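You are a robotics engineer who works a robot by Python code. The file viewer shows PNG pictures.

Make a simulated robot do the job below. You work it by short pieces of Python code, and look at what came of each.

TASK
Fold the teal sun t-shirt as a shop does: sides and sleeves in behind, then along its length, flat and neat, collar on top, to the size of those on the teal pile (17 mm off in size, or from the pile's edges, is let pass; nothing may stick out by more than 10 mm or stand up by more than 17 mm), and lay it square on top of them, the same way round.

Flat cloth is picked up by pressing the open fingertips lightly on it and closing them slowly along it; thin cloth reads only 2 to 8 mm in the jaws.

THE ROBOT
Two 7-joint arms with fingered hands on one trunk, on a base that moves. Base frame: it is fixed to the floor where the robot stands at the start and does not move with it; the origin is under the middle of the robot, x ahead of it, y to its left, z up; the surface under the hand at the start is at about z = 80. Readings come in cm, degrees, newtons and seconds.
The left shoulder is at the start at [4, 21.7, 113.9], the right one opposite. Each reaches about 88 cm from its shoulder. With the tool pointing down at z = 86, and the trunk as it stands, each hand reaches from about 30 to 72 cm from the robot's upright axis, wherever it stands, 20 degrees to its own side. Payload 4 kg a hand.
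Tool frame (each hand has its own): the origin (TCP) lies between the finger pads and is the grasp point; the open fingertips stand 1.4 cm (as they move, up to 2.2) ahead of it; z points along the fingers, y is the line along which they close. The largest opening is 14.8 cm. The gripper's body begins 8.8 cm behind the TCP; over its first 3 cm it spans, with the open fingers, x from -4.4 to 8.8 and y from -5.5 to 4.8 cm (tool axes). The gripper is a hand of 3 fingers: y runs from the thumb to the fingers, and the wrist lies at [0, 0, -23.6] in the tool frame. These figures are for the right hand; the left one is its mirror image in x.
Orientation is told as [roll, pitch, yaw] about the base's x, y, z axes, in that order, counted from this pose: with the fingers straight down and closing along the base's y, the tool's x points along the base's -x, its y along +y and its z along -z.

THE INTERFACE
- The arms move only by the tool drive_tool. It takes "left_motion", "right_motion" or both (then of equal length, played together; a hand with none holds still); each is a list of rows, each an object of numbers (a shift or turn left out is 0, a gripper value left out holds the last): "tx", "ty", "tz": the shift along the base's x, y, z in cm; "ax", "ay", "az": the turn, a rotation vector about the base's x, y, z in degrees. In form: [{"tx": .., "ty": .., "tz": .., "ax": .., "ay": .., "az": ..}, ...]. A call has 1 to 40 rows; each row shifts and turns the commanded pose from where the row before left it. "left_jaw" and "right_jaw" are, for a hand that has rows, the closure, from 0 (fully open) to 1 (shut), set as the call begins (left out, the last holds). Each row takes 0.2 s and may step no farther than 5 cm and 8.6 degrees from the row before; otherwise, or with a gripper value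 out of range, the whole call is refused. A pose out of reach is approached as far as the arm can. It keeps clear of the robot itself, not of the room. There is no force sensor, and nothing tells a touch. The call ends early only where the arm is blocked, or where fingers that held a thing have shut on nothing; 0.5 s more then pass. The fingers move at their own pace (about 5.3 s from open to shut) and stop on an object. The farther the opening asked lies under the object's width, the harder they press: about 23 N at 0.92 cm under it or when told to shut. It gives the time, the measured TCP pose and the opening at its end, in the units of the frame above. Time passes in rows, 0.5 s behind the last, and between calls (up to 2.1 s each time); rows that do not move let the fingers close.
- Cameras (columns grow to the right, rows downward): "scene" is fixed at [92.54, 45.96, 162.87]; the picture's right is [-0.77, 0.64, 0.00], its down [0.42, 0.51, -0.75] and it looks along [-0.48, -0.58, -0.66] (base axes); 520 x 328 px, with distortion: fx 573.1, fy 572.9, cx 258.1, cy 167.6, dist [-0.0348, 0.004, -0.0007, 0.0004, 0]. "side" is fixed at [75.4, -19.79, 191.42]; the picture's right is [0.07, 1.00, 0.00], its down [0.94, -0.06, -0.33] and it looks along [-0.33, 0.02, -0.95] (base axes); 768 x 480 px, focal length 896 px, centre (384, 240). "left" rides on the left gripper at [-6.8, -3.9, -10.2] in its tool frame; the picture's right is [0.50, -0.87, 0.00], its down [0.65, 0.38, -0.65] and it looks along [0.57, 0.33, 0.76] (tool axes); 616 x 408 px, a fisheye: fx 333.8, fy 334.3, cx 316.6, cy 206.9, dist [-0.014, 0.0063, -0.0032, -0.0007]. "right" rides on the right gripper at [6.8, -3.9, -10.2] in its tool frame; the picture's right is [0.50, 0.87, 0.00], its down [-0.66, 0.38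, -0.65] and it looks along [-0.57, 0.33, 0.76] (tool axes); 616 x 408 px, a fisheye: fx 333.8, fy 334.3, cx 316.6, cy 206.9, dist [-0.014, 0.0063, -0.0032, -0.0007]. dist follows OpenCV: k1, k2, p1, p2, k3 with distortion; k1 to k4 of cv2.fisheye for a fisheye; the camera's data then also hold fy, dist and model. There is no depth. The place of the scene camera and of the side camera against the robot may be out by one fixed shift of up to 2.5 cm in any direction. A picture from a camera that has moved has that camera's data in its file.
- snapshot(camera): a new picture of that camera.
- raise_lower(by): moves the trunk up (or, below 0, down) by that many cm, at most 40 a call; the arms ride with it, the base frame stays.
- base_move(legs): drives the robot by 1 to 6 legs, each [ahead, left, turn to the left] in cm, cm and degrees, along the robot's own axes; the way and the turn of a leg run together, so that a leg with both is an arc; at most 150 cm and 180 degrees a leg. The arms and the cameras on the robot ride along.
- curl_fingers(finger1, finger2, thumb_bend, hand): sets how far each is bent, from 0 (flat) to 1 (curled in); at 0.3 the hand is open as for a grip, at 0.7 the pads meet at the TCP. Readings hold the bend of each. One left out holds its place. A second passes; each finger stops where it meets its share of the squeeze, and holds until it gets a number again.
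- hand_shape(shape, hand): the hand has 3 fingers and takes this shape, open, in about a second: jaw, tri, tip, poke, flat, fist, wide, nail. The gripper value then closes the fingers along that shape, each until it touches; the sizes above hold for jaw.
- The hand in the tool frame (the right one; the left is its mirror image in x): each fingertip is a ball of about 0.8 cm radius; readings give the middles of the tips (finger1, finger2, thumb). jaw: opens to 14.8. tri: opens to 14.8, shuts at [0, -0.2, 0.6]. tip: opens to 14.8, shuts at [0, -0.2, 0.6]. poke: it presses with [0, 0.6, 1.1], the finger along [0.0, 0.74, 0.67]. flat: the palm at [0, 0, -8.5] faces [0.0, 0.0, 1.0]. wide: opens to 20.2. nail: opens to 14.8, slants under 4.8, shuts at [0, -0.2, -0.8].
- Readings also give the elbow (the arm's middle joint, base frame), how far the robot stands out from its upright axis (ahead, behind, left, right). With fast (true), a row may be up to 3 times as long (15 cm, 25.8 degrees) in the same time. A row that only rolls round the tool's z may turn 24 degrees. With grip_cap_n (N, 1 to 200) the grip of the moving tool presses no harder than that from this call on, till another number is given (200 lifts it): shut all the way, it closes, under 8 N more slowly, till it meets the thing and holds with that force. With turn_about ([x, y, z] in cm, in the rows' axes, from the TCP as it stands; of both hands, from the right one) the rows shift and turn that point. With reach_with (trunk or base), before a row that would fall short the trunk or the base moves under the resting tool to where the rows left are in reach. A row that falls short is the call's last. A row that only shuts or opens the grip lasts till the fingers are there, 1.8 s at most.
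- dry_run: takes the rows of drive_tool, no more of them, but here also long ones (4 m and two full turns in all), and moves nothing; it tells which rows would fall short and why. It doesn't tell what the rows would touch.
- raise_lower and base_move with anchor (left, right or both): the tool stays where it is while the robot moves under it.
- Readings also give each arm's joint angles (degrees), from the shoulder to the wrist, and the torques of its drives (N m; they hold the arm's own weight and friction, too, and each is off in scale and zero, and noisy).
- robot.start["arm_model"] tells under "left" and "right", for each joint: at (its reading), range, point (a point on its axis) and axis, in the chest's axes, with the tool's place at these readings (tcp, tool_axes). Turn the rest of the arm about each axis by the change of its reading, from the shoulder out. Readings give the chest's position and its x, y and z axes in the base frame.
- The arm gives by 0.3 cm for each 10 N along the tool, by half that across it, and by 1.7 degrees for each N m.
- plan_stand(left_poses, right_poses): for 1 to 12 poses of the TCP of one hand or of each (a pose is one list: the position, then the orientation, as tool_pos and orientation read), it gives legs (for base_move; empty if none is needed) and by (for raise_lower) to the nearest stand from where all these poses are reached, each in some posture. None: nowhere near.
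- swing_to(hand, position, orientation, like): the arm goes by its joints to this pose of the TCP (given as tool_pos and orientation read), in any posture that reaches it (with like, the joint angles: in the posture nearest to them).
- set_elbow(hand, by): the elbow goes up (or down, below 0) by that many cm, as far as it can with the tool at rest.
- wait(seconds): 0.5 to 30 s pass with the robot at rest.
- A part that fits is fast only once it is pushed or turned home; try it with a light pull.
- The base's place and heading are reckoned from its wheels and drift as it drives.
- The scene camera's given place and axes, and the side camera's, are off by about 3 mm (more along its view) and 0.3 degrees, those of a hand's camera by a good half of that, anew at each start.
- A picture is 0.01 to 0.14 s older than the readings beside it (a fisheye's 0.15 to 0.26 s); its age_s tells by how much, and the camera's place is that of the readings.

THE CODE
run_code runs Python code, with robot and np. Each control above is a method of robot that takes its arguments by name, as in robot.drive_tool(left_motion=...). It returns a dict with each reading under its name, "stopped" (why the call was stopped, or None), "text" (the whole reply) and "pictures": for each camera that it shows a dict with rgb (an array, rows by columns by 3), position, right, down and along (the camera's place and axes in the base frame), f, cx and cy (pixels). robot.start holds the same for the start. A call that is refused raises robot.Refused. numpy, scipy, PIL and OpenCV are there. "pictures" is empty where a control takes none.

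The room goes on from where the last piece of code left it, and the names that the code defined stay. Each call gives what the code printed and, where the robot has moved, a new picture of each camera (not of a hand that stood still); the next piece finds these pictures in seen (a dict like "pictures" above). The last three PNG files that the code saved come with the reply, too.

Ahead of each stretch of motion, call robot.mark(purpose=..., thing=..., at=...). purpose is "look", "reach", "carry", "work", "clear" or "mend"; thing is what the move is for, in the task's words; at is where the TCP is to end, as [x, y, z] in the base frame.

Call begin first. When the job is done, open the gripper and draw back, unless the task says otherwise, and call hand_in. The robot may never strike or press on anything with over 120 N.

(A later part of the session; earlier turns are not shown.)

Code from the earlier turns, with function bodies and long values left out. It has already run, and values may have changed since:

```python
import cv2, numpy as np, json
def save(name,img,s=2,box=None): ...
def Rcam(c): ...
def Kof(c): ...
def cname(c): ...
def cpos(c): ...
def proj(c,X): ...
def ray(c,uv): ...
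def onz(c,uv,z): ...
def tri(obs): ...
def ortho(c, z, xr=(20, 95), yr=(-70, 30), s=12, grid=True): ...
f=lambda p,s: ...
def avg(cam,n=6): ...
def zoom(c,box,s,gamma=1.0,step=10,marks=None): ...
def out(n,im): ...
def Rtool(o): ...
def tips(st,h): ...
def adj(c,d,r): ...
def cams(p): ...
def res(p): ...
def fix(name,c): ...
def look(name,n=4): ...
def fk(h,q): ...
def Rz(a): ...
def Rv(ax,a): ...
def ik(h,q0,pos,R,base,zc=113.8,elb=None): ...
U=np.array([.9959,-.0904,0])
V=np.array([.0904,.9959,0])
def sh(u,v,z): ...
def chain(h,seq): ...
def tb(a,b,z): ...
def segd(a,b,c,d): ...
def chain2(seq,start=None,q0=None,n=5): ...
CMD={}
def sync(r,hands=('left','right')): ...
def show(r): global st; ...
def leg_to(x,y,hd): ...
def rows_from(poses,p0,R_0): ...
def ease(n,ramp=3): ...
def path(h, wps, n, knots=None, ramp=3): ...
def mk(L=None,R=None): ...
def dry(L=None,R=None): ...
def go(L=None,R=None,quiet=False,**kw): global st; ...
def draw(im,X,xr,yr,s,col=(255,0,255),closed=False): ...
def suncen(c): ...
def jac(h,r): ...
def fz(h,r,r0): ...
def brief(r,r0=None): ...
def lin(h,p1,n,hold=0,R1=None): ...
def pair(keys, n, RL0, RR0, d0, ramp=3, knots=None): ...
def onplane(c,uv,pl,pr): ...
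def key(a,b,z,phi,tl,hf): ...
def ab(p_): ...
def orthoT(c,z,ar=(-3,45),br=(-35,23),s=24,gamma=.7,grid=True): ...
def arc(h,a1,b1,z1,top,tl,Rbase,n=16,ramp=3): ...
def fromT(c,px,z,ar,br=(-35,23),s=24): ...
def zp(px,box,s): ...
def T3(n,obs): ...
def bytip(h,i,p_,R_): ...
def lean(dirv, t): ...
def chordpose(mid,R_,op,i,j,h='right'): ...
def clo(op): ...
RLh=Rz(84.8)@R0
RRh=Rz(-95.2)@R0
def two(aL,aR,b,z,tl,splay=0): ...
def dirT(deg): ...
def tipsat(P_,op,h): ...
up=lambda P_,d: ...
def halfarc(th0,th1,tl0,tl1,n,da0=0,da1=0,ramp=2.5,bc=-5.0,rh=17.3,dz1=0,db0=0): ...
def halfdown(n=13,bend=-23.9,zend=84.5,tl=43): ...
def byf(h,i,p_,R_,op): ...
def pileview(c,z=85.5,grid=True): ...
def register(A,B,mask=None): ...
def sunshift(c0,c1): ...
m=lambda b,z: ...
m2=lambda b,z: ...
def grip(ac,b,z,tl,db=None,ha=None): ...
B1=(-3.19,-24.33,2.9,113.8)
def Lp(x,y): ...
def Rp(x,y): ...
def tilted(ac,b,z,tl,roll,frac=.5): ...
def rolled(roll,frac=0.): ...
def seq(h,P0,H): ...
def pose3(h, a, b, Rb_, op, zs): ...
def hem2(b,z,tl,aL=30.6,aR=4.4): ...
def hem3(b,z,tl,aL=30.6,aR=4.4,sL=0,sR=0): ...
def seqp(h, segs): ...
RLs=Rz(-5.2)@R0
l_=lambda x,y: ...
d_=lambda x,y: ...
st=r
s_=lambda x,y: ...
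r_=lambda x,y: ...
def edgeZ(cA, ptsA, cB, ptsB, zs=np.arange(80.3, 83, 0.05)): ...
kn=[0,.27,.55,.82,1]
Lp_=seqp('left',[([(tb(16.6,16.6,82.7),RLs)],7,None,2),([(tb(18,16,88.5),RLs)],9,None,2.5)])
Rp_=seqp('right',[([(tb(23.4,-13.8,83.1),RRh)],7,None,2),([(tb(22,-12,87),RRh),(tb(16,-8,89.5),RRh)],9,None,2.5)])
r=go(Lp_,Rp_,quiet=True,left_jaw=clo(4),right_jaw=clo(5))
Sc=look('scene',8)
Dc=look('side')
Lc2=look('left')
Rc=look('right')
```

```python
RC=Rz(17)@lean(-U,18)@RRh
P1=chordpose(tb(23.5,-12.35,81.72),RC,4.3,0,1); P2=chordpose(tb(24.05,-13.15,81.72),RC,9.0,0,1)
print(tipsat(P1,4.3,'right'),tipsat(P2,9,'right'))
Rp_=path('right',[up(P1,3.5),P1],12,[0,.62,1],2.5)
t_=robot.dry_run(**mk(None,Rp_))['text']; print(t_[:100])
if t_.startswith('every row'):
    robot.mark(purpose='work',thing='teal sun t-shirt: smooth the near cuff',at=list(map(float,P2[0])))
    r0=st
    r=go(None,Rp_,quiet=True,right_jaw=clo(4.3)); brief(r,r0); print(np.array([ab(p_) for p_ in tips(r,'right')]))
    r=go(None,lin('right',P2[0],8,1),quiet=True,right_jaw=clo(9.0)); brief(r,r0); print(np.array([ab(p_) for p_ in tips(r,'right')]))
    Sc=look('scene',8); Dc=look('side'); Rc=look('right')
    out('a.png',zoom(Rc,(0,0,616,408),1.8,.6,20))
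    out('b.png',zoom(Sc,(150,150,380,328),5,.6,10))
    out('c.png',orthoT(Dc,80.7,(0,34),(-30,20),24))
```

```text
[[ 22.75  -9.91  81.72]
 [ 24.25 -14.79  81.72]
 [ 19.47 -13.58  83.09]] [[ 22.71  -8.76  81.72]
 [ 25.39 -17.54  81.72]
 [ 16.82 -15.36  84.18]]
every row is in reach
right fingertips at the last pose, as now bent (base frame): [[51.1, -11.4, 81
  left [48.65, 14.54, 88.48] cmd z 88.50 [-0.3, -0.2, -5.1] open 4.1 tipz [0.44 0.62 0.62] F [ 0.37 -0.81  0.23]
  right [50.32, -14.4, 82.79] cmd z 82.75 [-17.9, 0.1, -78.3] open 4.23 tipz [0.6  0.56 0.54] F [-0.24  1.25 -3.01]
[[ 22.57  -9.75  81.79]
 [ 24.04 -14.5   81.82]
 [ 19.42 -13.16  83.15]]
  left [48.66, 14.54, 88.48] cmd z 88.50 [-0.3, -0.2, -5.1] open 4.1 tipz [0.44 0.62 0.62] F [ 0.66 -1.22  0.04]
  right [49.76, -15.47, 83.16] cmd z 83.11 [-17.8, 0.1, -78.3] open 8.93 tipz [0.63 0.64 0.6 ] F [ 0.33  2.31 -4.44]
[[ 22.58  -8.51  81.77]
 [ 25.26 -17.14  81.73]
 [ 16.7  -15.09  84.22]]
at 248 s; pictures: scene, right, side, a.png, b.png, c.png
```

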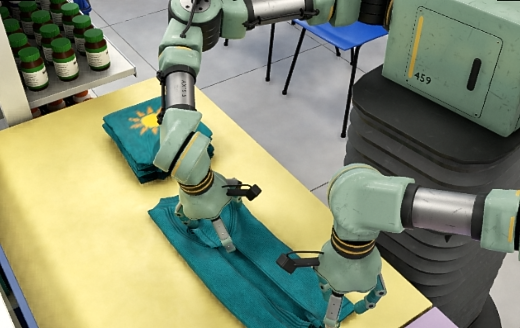

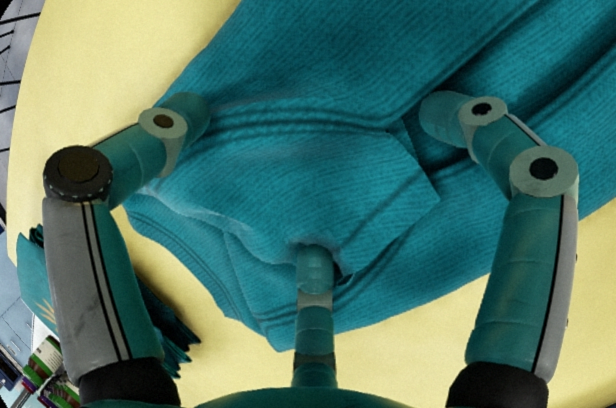

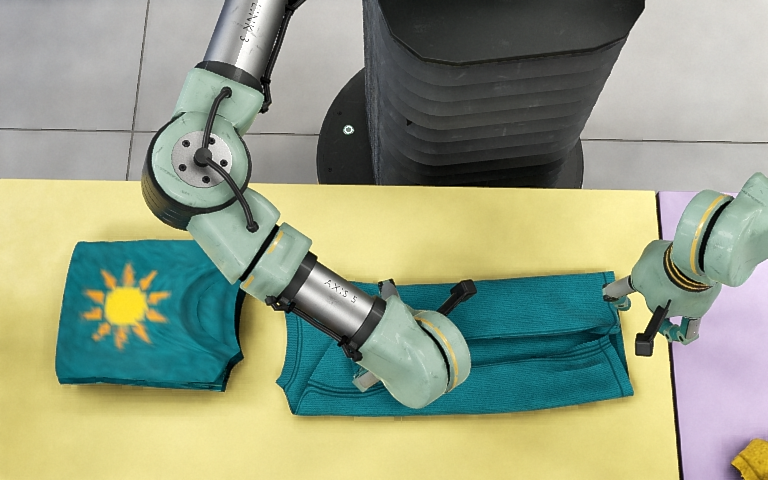

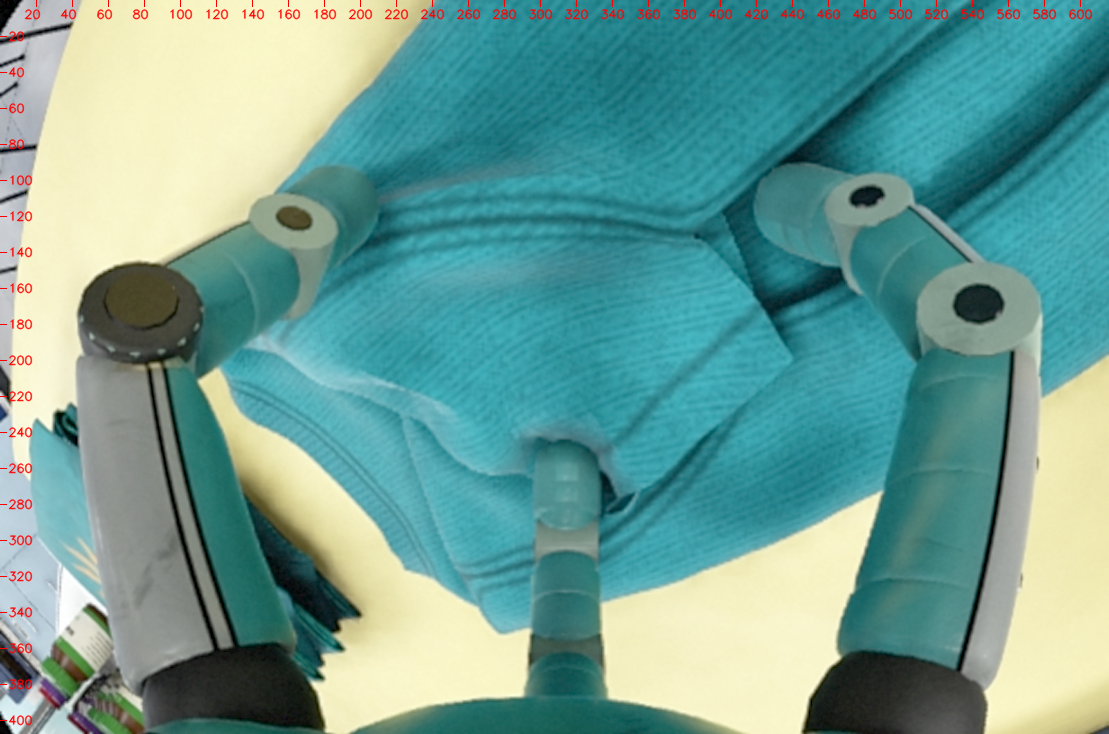

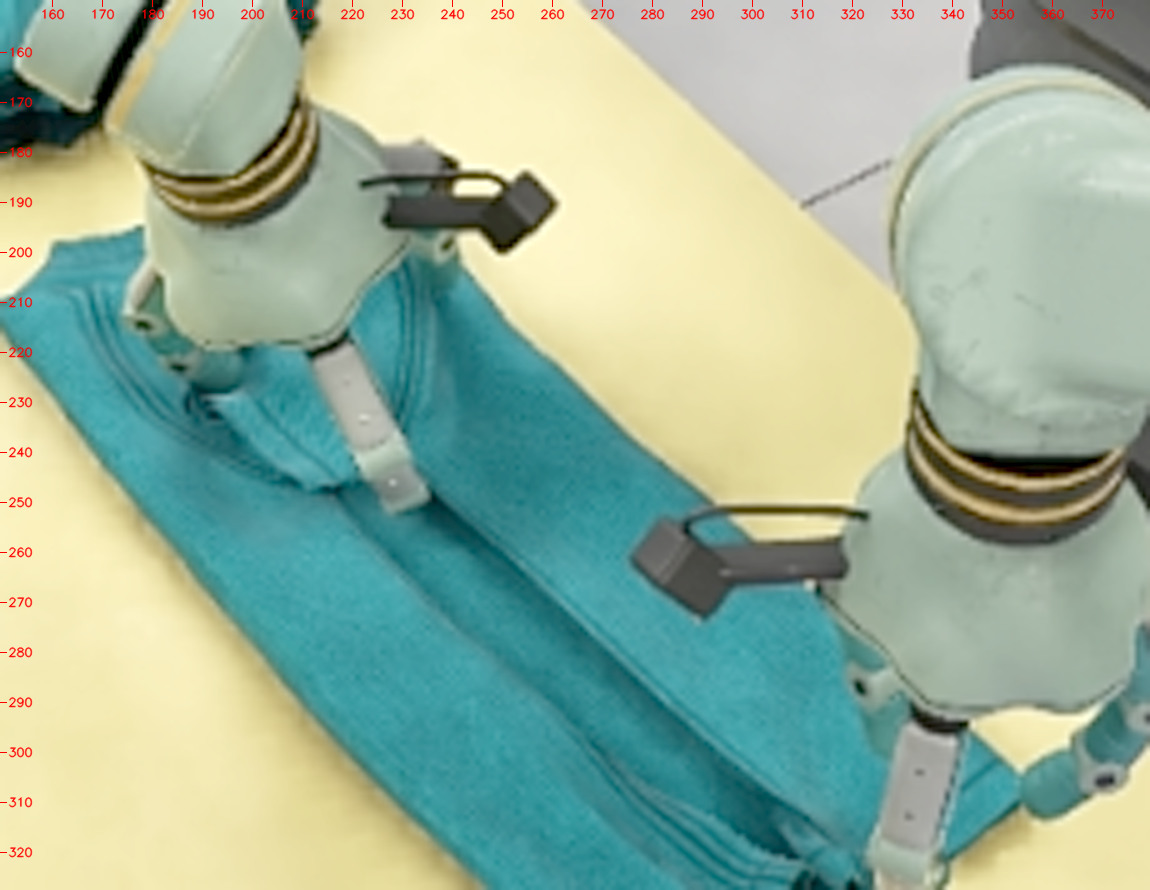

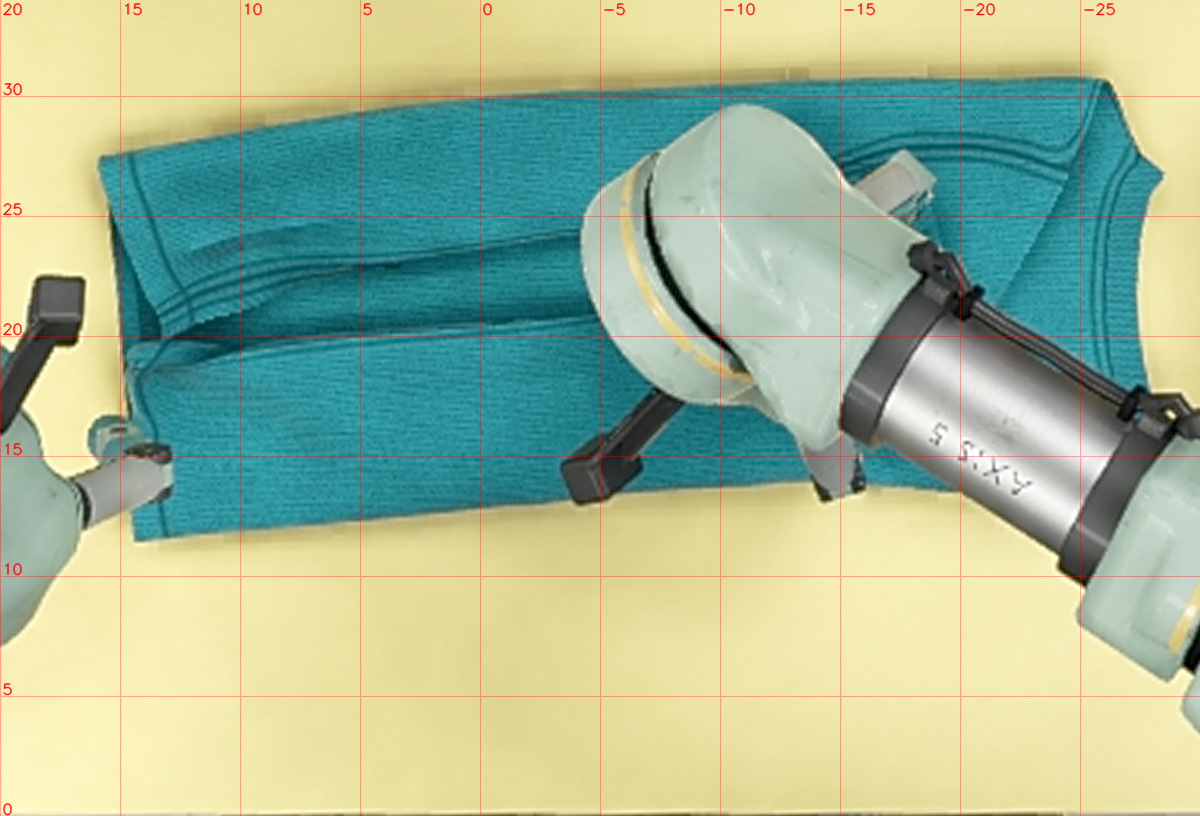

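```python
robot.mark(purpose='reach',thing='teal sun t-shirt: near shoulder fold',at=list(map(float,tb(12,-17,88))))
r=go(None,path('right',[up(CMD['right'],3.5),(tb(12,-17,88.5),RRh)],12,[0,.35,1],2.5),quiet=True); brief(r)
Sc=look('scene',10); Dc=look('side'); Rc=look('right')
out('a.png',zoom(Rc,(0,0,616,408),1.8,.6,20))
out('b.png',zoom(Sc,(140,160,300,290),7,.6,10))
out('c.png',orthoT(Dc,80.7,(0,34),(-32,18),24))
```

```text
left [48.66, 14.5, 88.48] cmd z 88.50 [-0.3, -0.2, -5.1] open 4.1 tipz [0.44 0.62 0.62] F 
  right [39.63, -17.76, 88.54] cmd z 88.50 [0.2, -0.1, -95.3] open 8.97 tipz [0.63 0.59 0.6 ] F
at 251 s; pictures: scene, right, side, a.png, b.png, c.png
```

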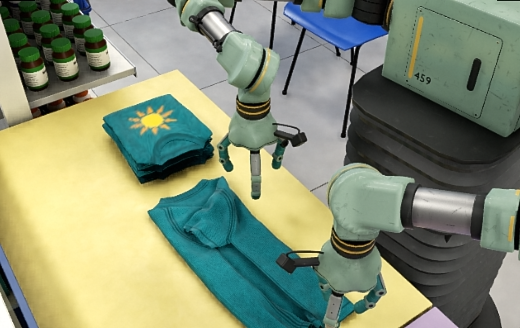

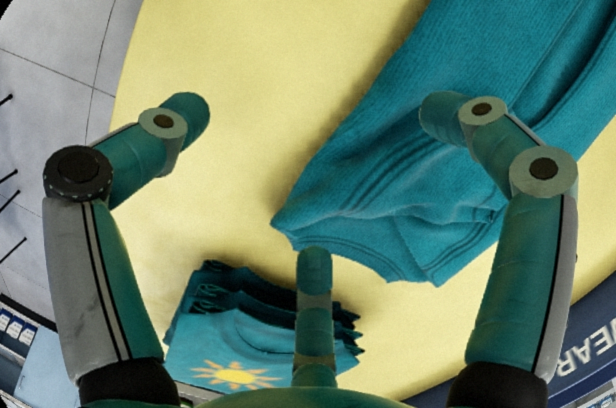

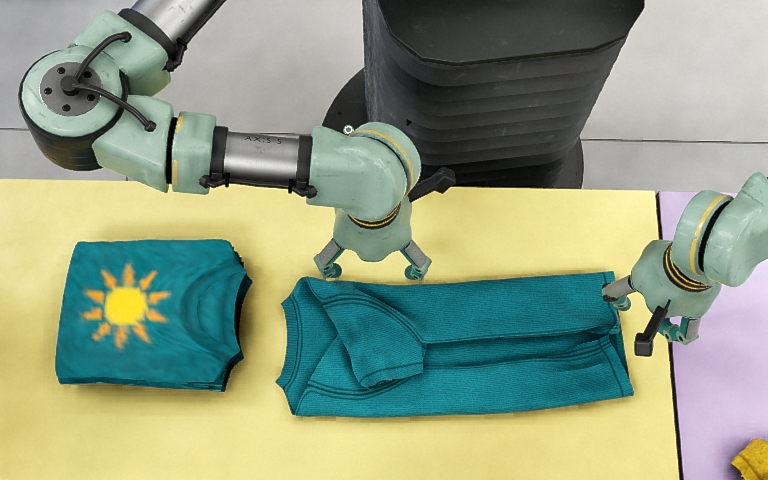

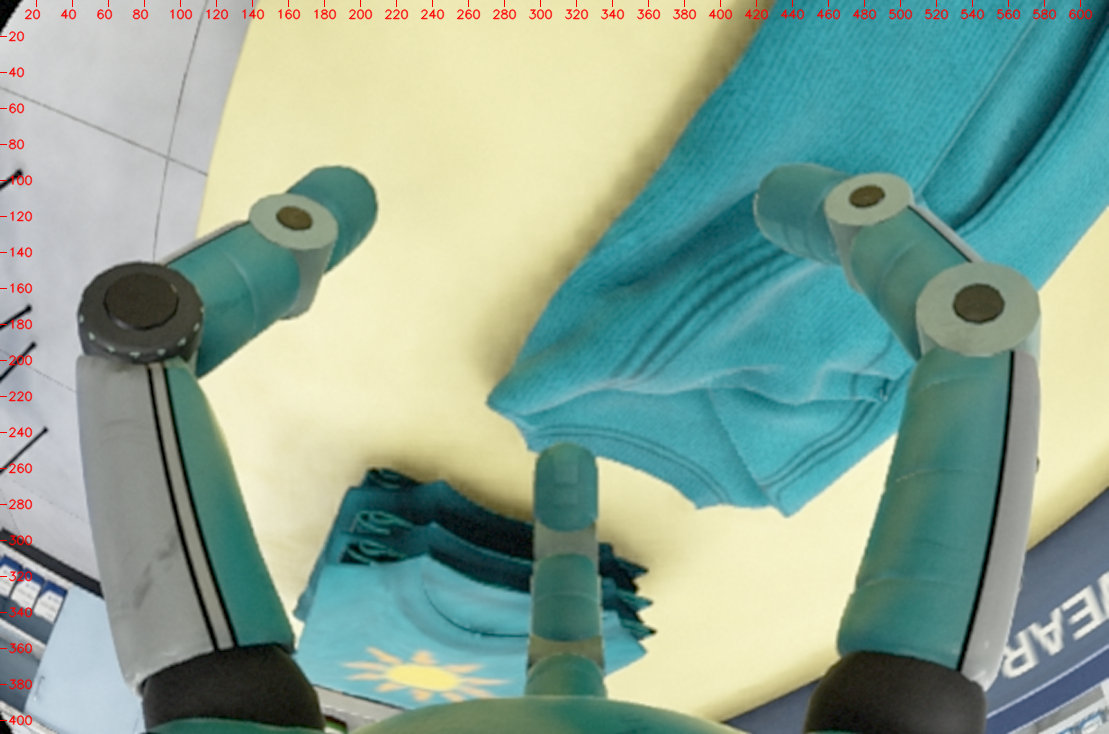

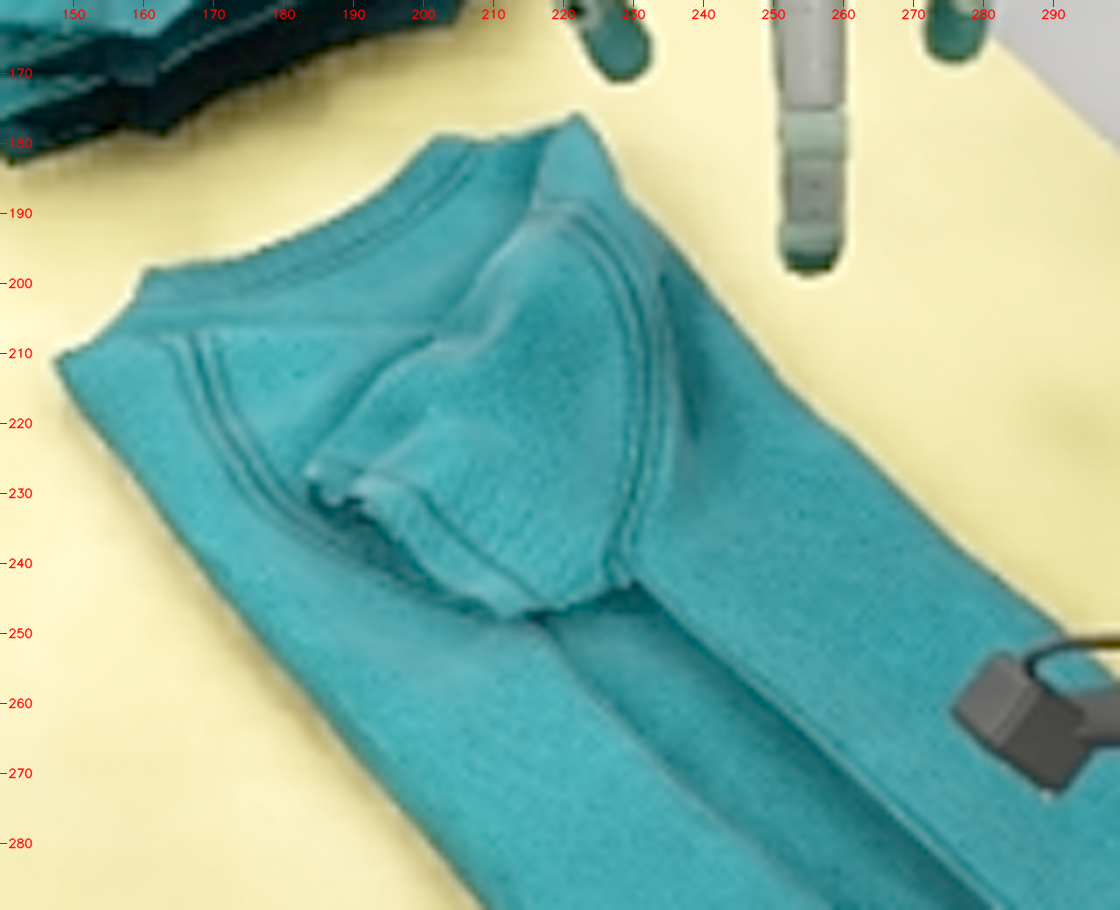

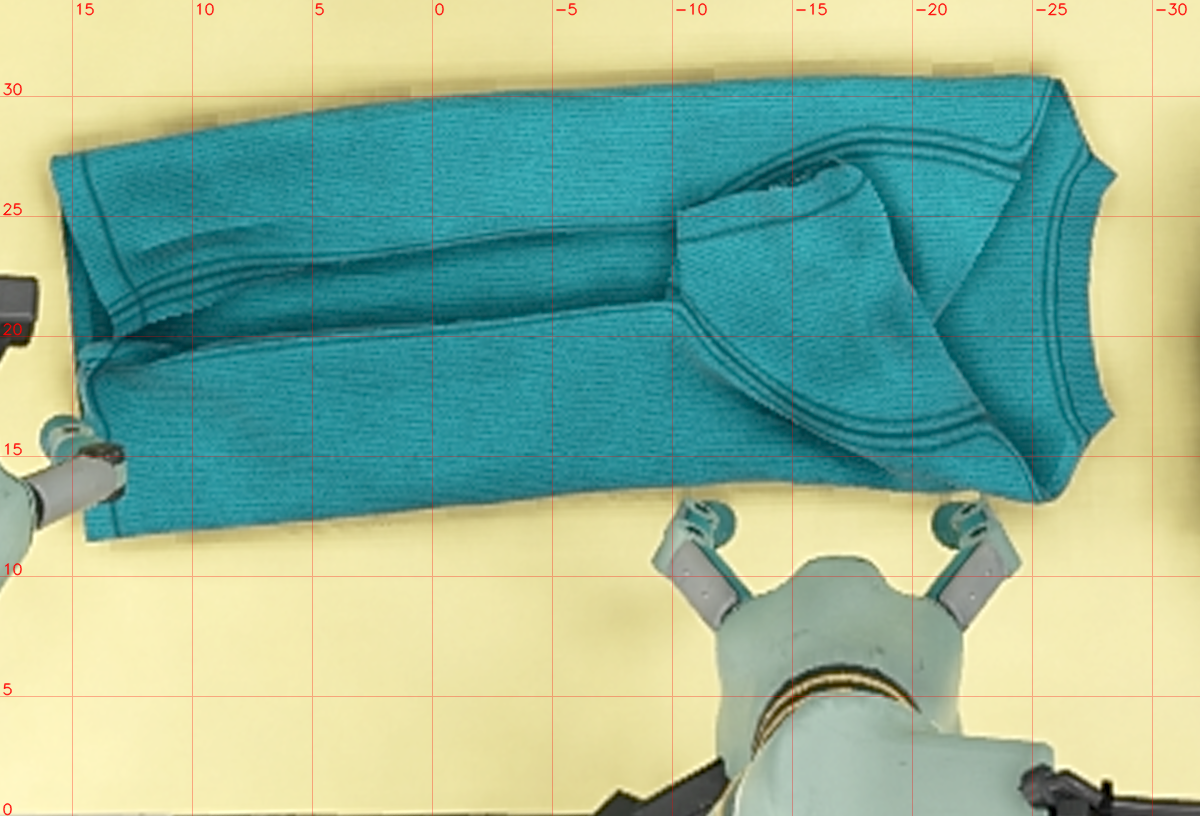

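```python
RP_=lean(-U,14)@RRh
Pa=chordpose(tb(16.4,-20.3,83.8),RP_,5.0,0,1); Pb=chordpose(tb(15.3,-20.3,81.45),RP_,5.0,0,1); Pc_=chordpose(tb(14.8,-19.5,85.5),RP_,5.0,0,1)
print(tipsat(Pb,5,'right'))
Rp_=seqp('right',[([up(Pa,1.0),Pb],12,[0,.5,1],2.5)]); Rp_+= [Rp_[-1]]*3
sv=CMD['right']; CMD['right']=Rp_[-1]; Rp_+=path('right',[Pc_,(tb(12,-8,89),RRh)],11,[0,.35,1],2.5); CMD['right']=sv
HL=(tb(27,13.5,88),RLh)
Lp_=path('left',[HL],len(Rp_),ramp=5)
t_=robot.dry_run(**mk(Lp_,Rp_))['text']; print(t_[:300])
if t_.startswith('every row'):
    robot.mark(purpose='work',thing='teal sun t-shirt: press the near shoulder fold flat',at=list(map(float,Pb[0])))
    r=go(Lp_,Rp_,quiet=True,right_jaw=clo(5.0),left_jaw=clo(3.0)); brief(r)
    Sc=look('scene',10); Dc=look('side'); Rc=look('right'); Lc2=look('left')
    out('a.png',np.vstack([zoom(Lc2,(0,0,616,408),1.6,.6,20),zoom(Rc,(0,0,616,408),1.6,.6,20)]))
    out('b.png',zoom(Sc,(140,160,300,290),7,.6,10))
    out('c.png',orthoT(Dc,80.7,(0,34),(-32,18),24))
```

```text
[[ 15.3  -17.44  81.45]
 [ 15.3  -23.16  81.45]
 [ 10.5  -20.3   82.65]]
every row is in reach
left fingertips at the last pose, as now bent (base frame): [[56.2, 13.9, 87.5], [55.8, 9.1, 87.4], [60.2, 11.1, 87.4]]
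right fingertips at the last pose, as now bent (base frame): [[43.5, -4.4, 88.5], [42.6, -13.5, 88.5], [35.2, -8.3, 88.4]]
  left [57.37, 11.3, 88.04] cmd z 88.00 [-0.1, 0.1, 84.7] open 3.05 tipz [0.67 0.64 0.63] F 
  right [40.4, -8.71, 89.01] cmd z 89.00 [0.2, -0.1, -95.4] open 4.91 tipz [0.63 0.65 0.61] F
at 257 s; pictures: scene, right, left, side, a.png, b.png, c.png
```

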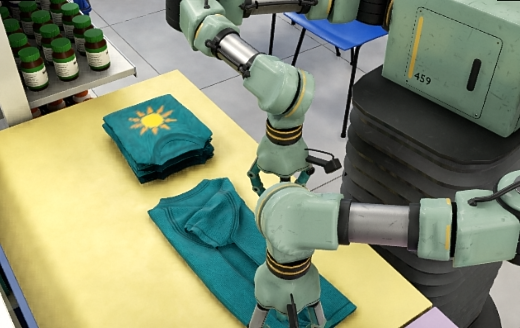

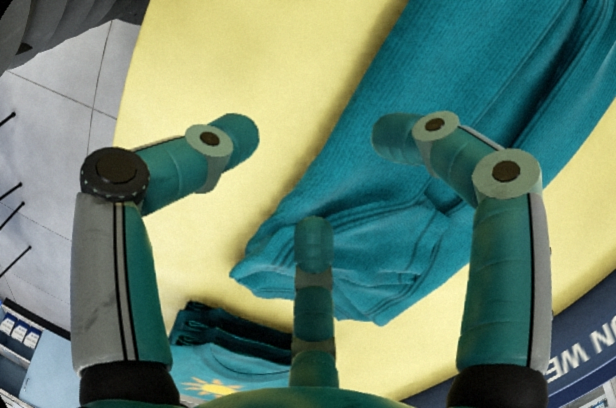

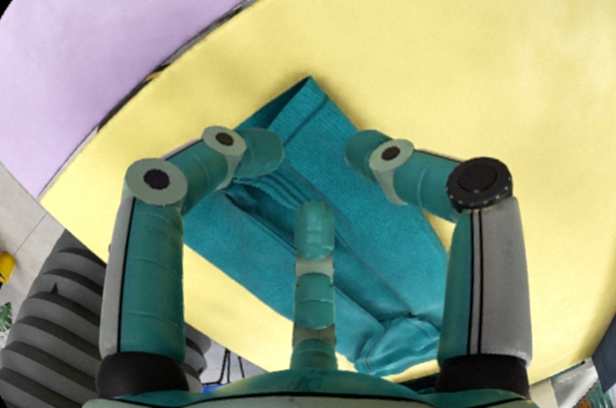

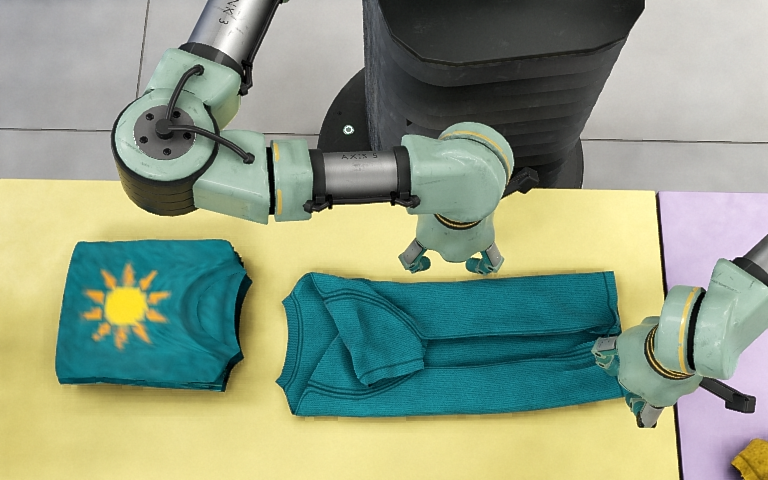

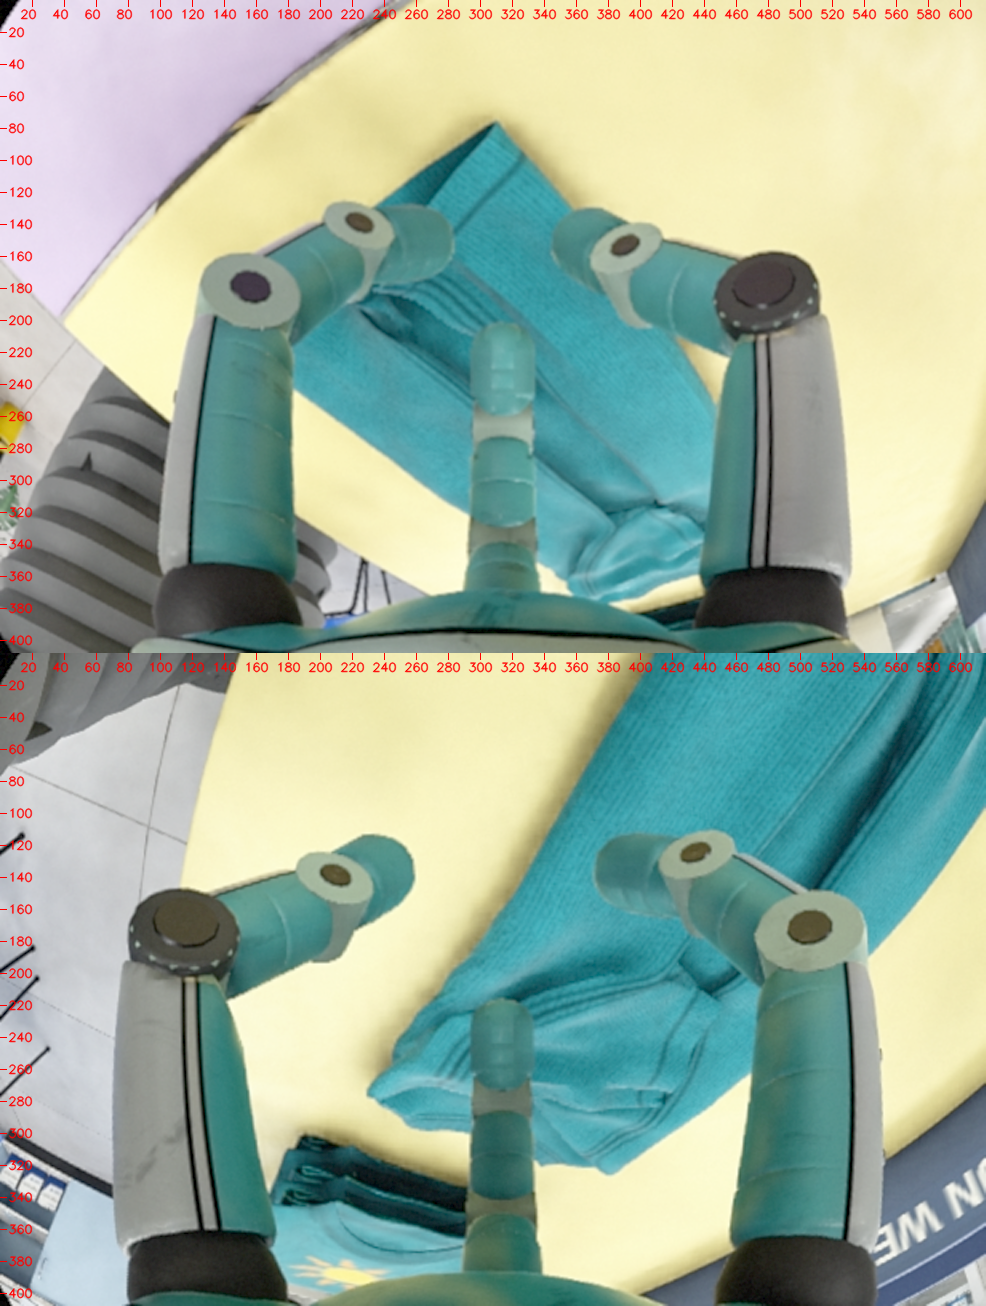

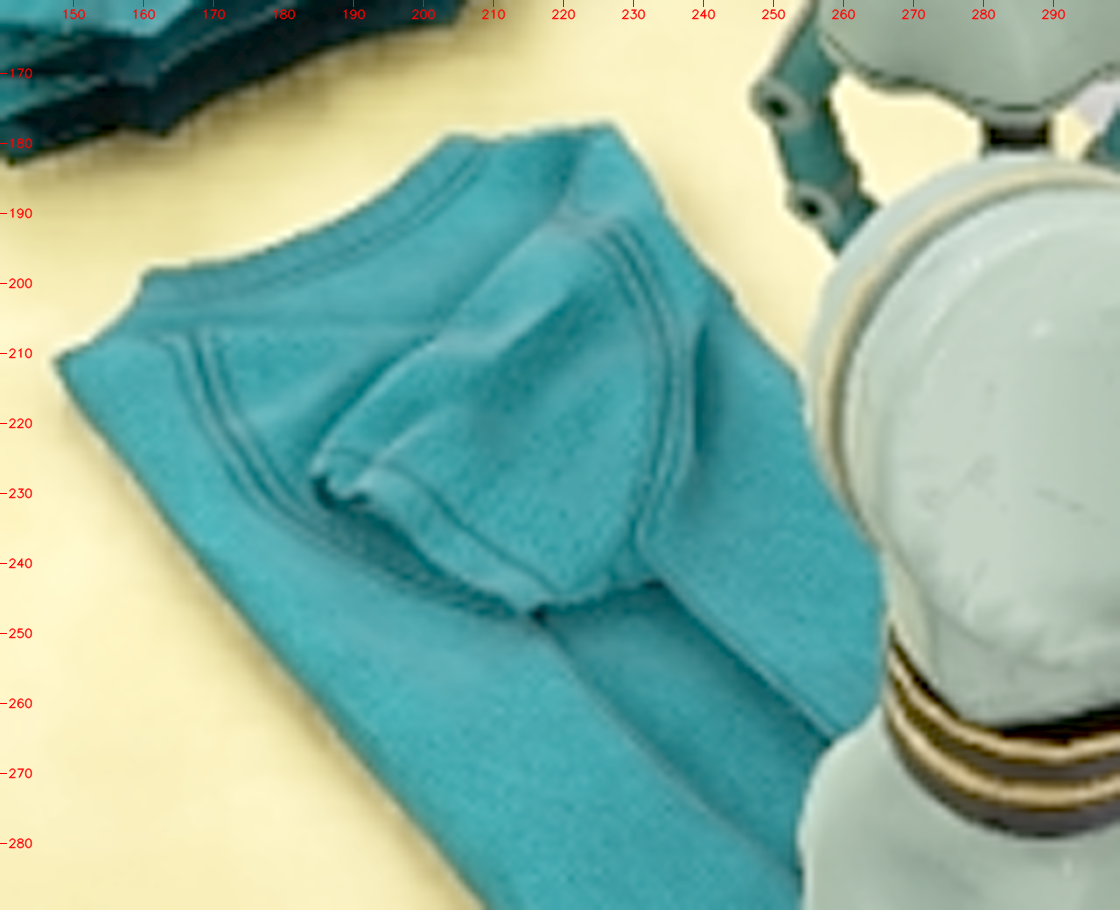

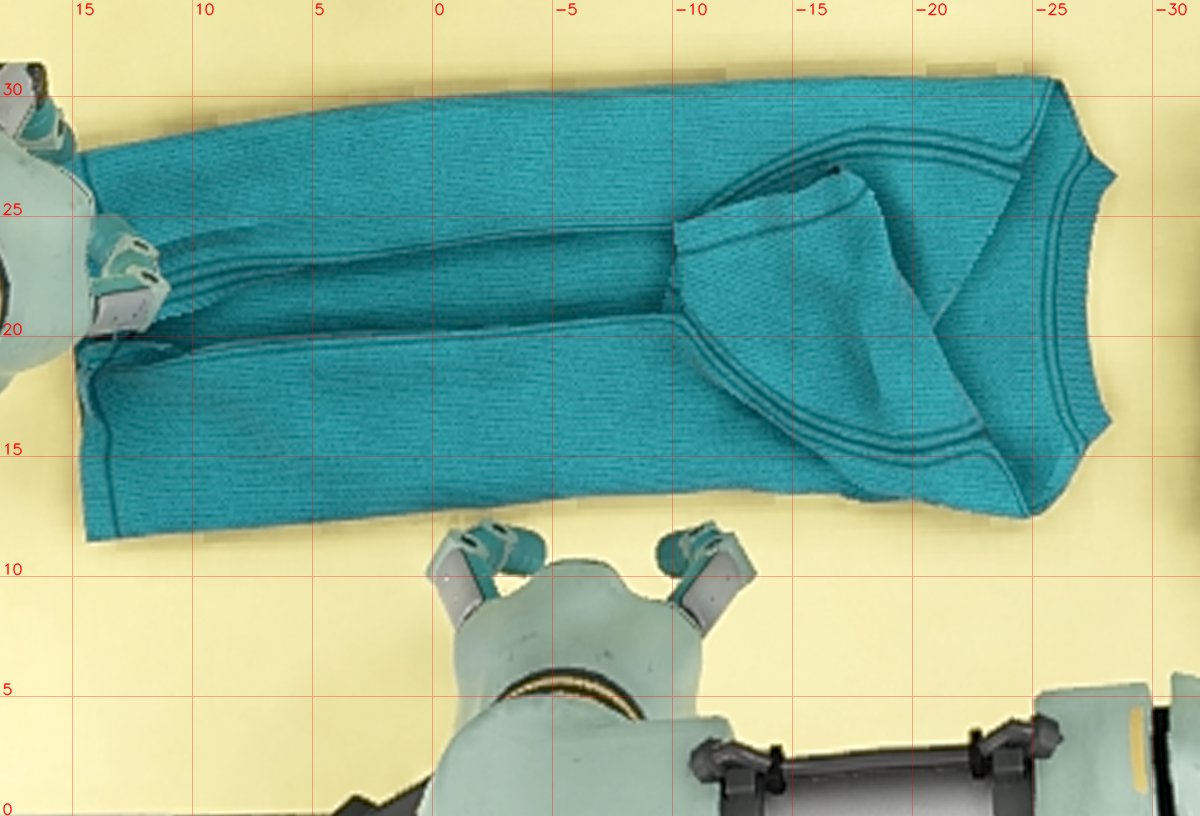

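```python
s_=lambda x,y: zp((x,y),(140,160),7); t_p=lambda x,y,z=80.7: proj(Dc,tb(34-y/24,18-x/24,z))
T3('near shoulder',[(Sc,s_(608,124)),(Dc,t_p(1030,517))])
T3('seam end',[(Sc,s_(572,218)),(Dc,t_p(985,440))])
T3('armpit',[(Sc,s_(643,545)),(Dc,t_p(683,315))])
T3('cuff top',[(Sc,s_(312,472)),(Dc,t_p(843,167))])
T3('cuff bottom',[(Sc,s_(530,608)),(Dc,t_p(675,222))])
T3('far shoulder',[(Sc,s_(54,362)),(Dc,t_p(1058,78))])
T3('far neck',[(Sc,s_(148,270)),(Dc,t_p(1117,176))]); T3('near neck',[(Sc,s_(452,135)),(Dc,t_p(1111,422))])
T3('near hem',[(Sc,(356,308)),(Dc,t_p(87,541))])
print(ab(onz(Lc2,(310,77),80.8)))
RLp2=lean(-U,6)@RLh; RRp2=lean(U,6)@RRh
PLh=pose3('left',26.5,14.0,RLh,3.0,[80.72,81.15,80.72]); PRh=pose3('right',12.7,12.75,RRh,3.0,[80.72,81.15,80.72])
def fp(aL,aR,bL,bR,z,tl,sp=4): return (tb(aL,bL,z),lean(V,tl)@lean(-U,sp)@RLh),(tb(aR,bR,z),lean(V,tl)@lean(U,sp)@RRh)
Bn=list(st['robot x, y, heading'])+[113.8]
for B4 in [B1,(-4.0,-24,-8,113.8),(-3.5,-20,-15,113.8)]:
    print(B4,ab(np.array([B4[0],B4[1],0])))
    chain2([('pin',PLh,PRh,Bn),('pull',*fp(28.6,14.8,17,16.5,83,5),Bn),('up',*fp(28.6,14.8,8,8,96,5),Bn),('base',*fp(28.6,14.8,-8,-8,96,5),B4),('land',*fp(28.8,14.8,-21.5,-21.5,83.5,25),B4),('pinE',*fp(29.7,13.8,-22.5,-22.5,81.8,-8),B4),('lift',*fp(29.7,13.8,-12,-12,108,0),B4)])
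```

```text
near shoulder [ 12.84 -24.83  81.8 ] [0.06, 0.06]
seam end [ 15.51 -23.    80.7 ] [0.15, 0.15]
armpit [ 20.94 -10.46  81.45] [0.1, 0.1]
cuff top [ 27.25 -17.08  82.3 ] [0.06, 0.06]
cuff bottom [ 24.75 -10.12  81.68] [0.18, 0.18]
far shoulder [ 30.73 -26.04  80.96] [0.05, 0.05]
far neck [ 26.54 -28.59  80.2 ] [0.04, 0.04]
near neck [ 16.35 -28.31  80.49] [0.01, 0.01]
near hem [11.54 14.34 80.71] [0.09, 0.09]
[27.55 15.4  80.8 ]
(-3.19, -24.33, 2.9, 113.8) [-30.21 -27.17   0.  ]
pin   left   [  93.   14. -116.   65.  -91.   80.   14.] err 0.0/0.0 elb [ 38.  30. 114.] reach 57.5 gap 11/11
pin   right  [  94.   -8. -113.   84. -112.   88. -107.] err 0.0/0.0 elb [ 40. -12. 115.] reach 52.2 gap 11/11
pull  left   [  94.    9. -118.   56.  -99.   91.    9.] err 0.0/0.0 elb [ 39.  27. 115.] reach 59.6 gap 10/10
pull  right  [  95.   -6. -112.   83. -108.   76. -105.] err 0.0/0.0 elb [ 40. -13. 116.] reach 52.5 gap 10/10
up    left   [ 104.   -1. -114.   50.  -99.  107.    5.] err 0.0/0.0 elb [ 38.  20. 122.] reach 60.8 gap 9/9
up    right  [ 106.   10. -101.  100. -106.   89. -110.] err 0.0/0.0 elb [ 40. -23. 124.] reach 46.5 gap 9/9
base  left   [ 105.    8. -114.   54. -101.  106.   -1.] err 0.0/0.0 elb [ 35.   2. 122.] reach 60.0 gap 8/8
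base  right  [ 106.   -4. -102.   82. -103.   89. -115.] err 0.0/0.0 elb [ 37. -38. 123.] reach 52.9 gap 8/8
land  left   [  81.  -23.  -91.   20. -156.  123.   -8.] err 1.0/1.0 elb [ 33. -18. 109.] reach 64.3 gap 8/8
land  right  [  94.   27. -114.  113. -117.   51.  -93.] err 0.0/0.0 elb [ 36. -58. 115.] reach 41.0 gap 8/8
pinE  left   [  88.   -7. -114.   37.  -88.   88.    5.] err 0.0/0.4 elb [ 36.  -7. 112.] reach 62.9 gap 10/8
pinE  right  [  95.    7. -114.  100. -117.   89. -106.] err 0.0/0.0 elb [ 38. -46. 116.] reach 46.5 gap 10/8
lift  left   [ 113.   -2. -117.   31.  -98.  125.  -22.] err 0.0/0.0 elb [ 34.  -5. 127.] reach 63.6 gap 5/5
lift  right  [ 116.   -1.  -94.   80. -102.  110. -127.] err 0.0/0.0 elb [ 34. -40. 130.] reach 53.5 gap 5/5
(-4.0, -24, -8, 113.8) [-31.04 -26.92   0.  ]
pin   left   [  93.   14. -116.   65.  -91.   80.   14.] err 0.0/0.0 elb [ 38.  30. 114.] reach 57.5 gap 11/11
pin   right  [  94.   -8. -113.   84. -112.   88. -107.] err 0.0/0.0 elb [ 40. -12. 115.] reach 52.2 gap 11/11
pull  left   [  94.    9. -118.   56.  -99.   91.    9.] err 0.0/0.0 elb [ 39.  27. 115.] reach 59.6 gap 10/10
pull  right  [  95.   -6. -112.   83. -108.   76. -105.] err 0.0/0.0 elb [ 40. -13. 116.] reach 52.5 gap 10/10
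up    left   [ 104.   -1. -114.   50.  -99.  107.    5.] err 0.0/0.0 elb [ 38.  20. 122.] reach 60.8 gap 9/9
up    right  [ 106.   10. -101.  100. -106.   89. -110.] err 0.0/0.0 elb [ 40. -23. 124.] reach 46.5 gap 9/9
base  left   [ 107.   25. -114.   69. -104.  106.    8.] err 0.0/0.0 elb [ 38.   5. 123.] reach 56.7 gap 10/10
base  right  [ 105.  -17. -101.   68. -100.   91. -126.] err 0.0/0.0 elb [ 31. -37. 122.] reach 56.9 gap 10/10
land  left   [  90.   -8. -121.   38. -116.  113.   10.] err 0.0/0.0 elb [ 37. -16. 112.] reach 62.8 gap 11/11
land  right  [  94.   14. -113.  102. -105.   49. -106.] err 0.0/0.0 elb [ 32. -57. 115.] reach 45.7 gap 11/11
pinE  left   [  92.   11. -116.   56.  -87.   80.   18.] err 0.0/0.0 elb [ 40.  -4. 114.] reach 59.6 gap 13/12
pinE  right  [  95.   -5. -114.   88. -114.   88. -117.] err 0.0/0.0 elb [ 33. -45. 116.] reach 50.7 gap 13/12
lift  left   [ 116.   17. -115.   53.  -98.  119.   -6.] err 0.0/0.0 elb [ 36.   1. 129.] reach 60.4 gap 9/9
lift  right  [ 117.  -14.  -95.   67. -100.  109. -138.] err 0.0/0.0 elb [ 29. -39. 130.] reach 57.3 gap 9/9
(-3.5, -20, -15, 113.8) [-30.91 -22.89   0.  ]
pin   left   [  93.   14. -116.   65.  -91.   80.   14.] err 0.0/0.0 elb [ 38.  30. 114.] reach 57.5 gap 11/11
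pin   right  [  94.   -8. -113.   84. -112.   88. -107.] err 0.0/0.0 elb [ 40. -12. 115.] reach 52.2 gap 11/11
pull  left   [  94.    9. -118.   56.  -99.   91.    9.] err 0.0/0.0 elb [ 39.  27. 115.] reach 59.6 gap 10/10
pull  right  [  95.   -6. -112.   83. -108.   76. -105.] err 0.0/0.0 elb [ 40. -13. 116.] reach 52.5 gap 10/10
up    left   [ 104.   -1. -114.   50.  -99.  107.    5.] err 0.0/0.0 elb [ 38.  20. 122.] reach 60.8 gap 9/9
up    right  [ 106.   10. -101.  100. -106.   89. -110.] err 0.0/0.0 elb [ 40. -23. 124.] reach 46.5 gap 9/9
base  left   [ 108.   32. -113.   77. -106.  106.   17.] err 0.0/0.0 elb [ 41.   8. 123.] reach 54.4 gap 12/10
base  right  [ 105.  -18. -100.   71. -100.   90. -130.] err 0.0/0.0 elb [ 30. -36. 123.] reach 56.3 gap 12/10
land  left   [  91.   -2. -121.   44. -114.  113.   18.] err 0.0/0.0 elb [ 40. -13. 113.] reach 61.8 gap 13/13
land  right  [  94.   12. -113.   99. -100.   49. -117.] err 0.0/0.0 elb [ 29. -56. 115.] reach 46.7 gap 13/13
pinE  left   [  93.   17. -116.   64.  -89.   77.   28.] err 0.0/0.0 elb [ 43.  -1. 114.] reach 57.9 gap 15/13
pinE  right  [  95.   -6. -113.   88. -114.   88. -122.] err 0.0/0.0 elb [ 31. -45. 116.] reach 50.7 gap 15/13
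lift  left   [ 118.   24. -114.   62.  -99.  117.    4.] err 0.0/0.0 elb [ 39.   4. 129.] reach 58.2 gap 12/12
lift  right  [ 118.  -15.  -93.   69. -100.  108. -142.] err 0.0/0.0 elb [ 27. -38. 130.] reach 56.9 gap 12/12
at 257 s; pictures: none, as the robot has not moved
```

```python
PLh=pose3('left',26.5,13.7,RLh,3.0,[80.75,81.17,80.75]); PRh=pose3('right',12.65,12.5,RRh,3.0,[80.75,81.17,80.75])
Lp_=path('left',[up(PLh,4),PLh],17,[0,.6,1],2.5); Rp_=path('right',[(tb(11.5,8,87.5),PRh[1]),up(PRh,2.5),PRh],17,[0,.5,.75,1],2.5)
t_=robot.dry_run(**mk(Lp_,Rp_))['text']; print(t_[:400])
if t_.startswith('every row'):
    robot.mark(purpose='reach',thing='teal sun t-shirt: hem corners',at=list(map(float,PRh[0])))
    r0=st
    r=go(Lp_,Rp_,quiet=True,right_jaw=clo(3.0)); brief(r,r0)
    for h in('left','right'): print(np.array([ab(p_) for p_ in tips(r,h)]))
    Lc2=look('left'); Rc=look('right')
    out('a.png',np.vstack([zoom(Lc2,(170,40,470,250),3.4,.55,20),zoom(Rc,(170,40,470,250),3.4,.55,20)]))
```

```text
every row is in reach
left fingertips at the last pose, as now bent (base frame): [[56.0, 13.7, 80.8], [55.6, 9.7, 81.2], [59.2, 11.4, 80.8]]
right fingertips at the last pose, as now bent (base frame): [[44.9, 14.4, 80.7], [44.3, 8.6, 81.4], [39.7, 11.9, 80.7]]
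  left [56.99, 11.73, 81.7] cmd z 81.49 [3.6, 5.9, 84.9] open 3.07 tipz [0.67 0.67 0.63] F [1.   1.65 2.15]
  right [42.89, 11.79, 81.73] cmd z 81.49 [3.7, -6.1, -95.5] open 3.02 tipz [0.59 0.61 0.61] F [-1.01  0.88  3.24]
[[25.34 16.14 80.89]
 [25.31 12.1  81.31]
 [28.69 14.1  80.93]]
[[13.56 14.87 81.  ]
 [13.6  10.91 81.41]
 [10.12 12.91 80.97]]
at 260 s; pictures: scene, right, left, side, a.png
```

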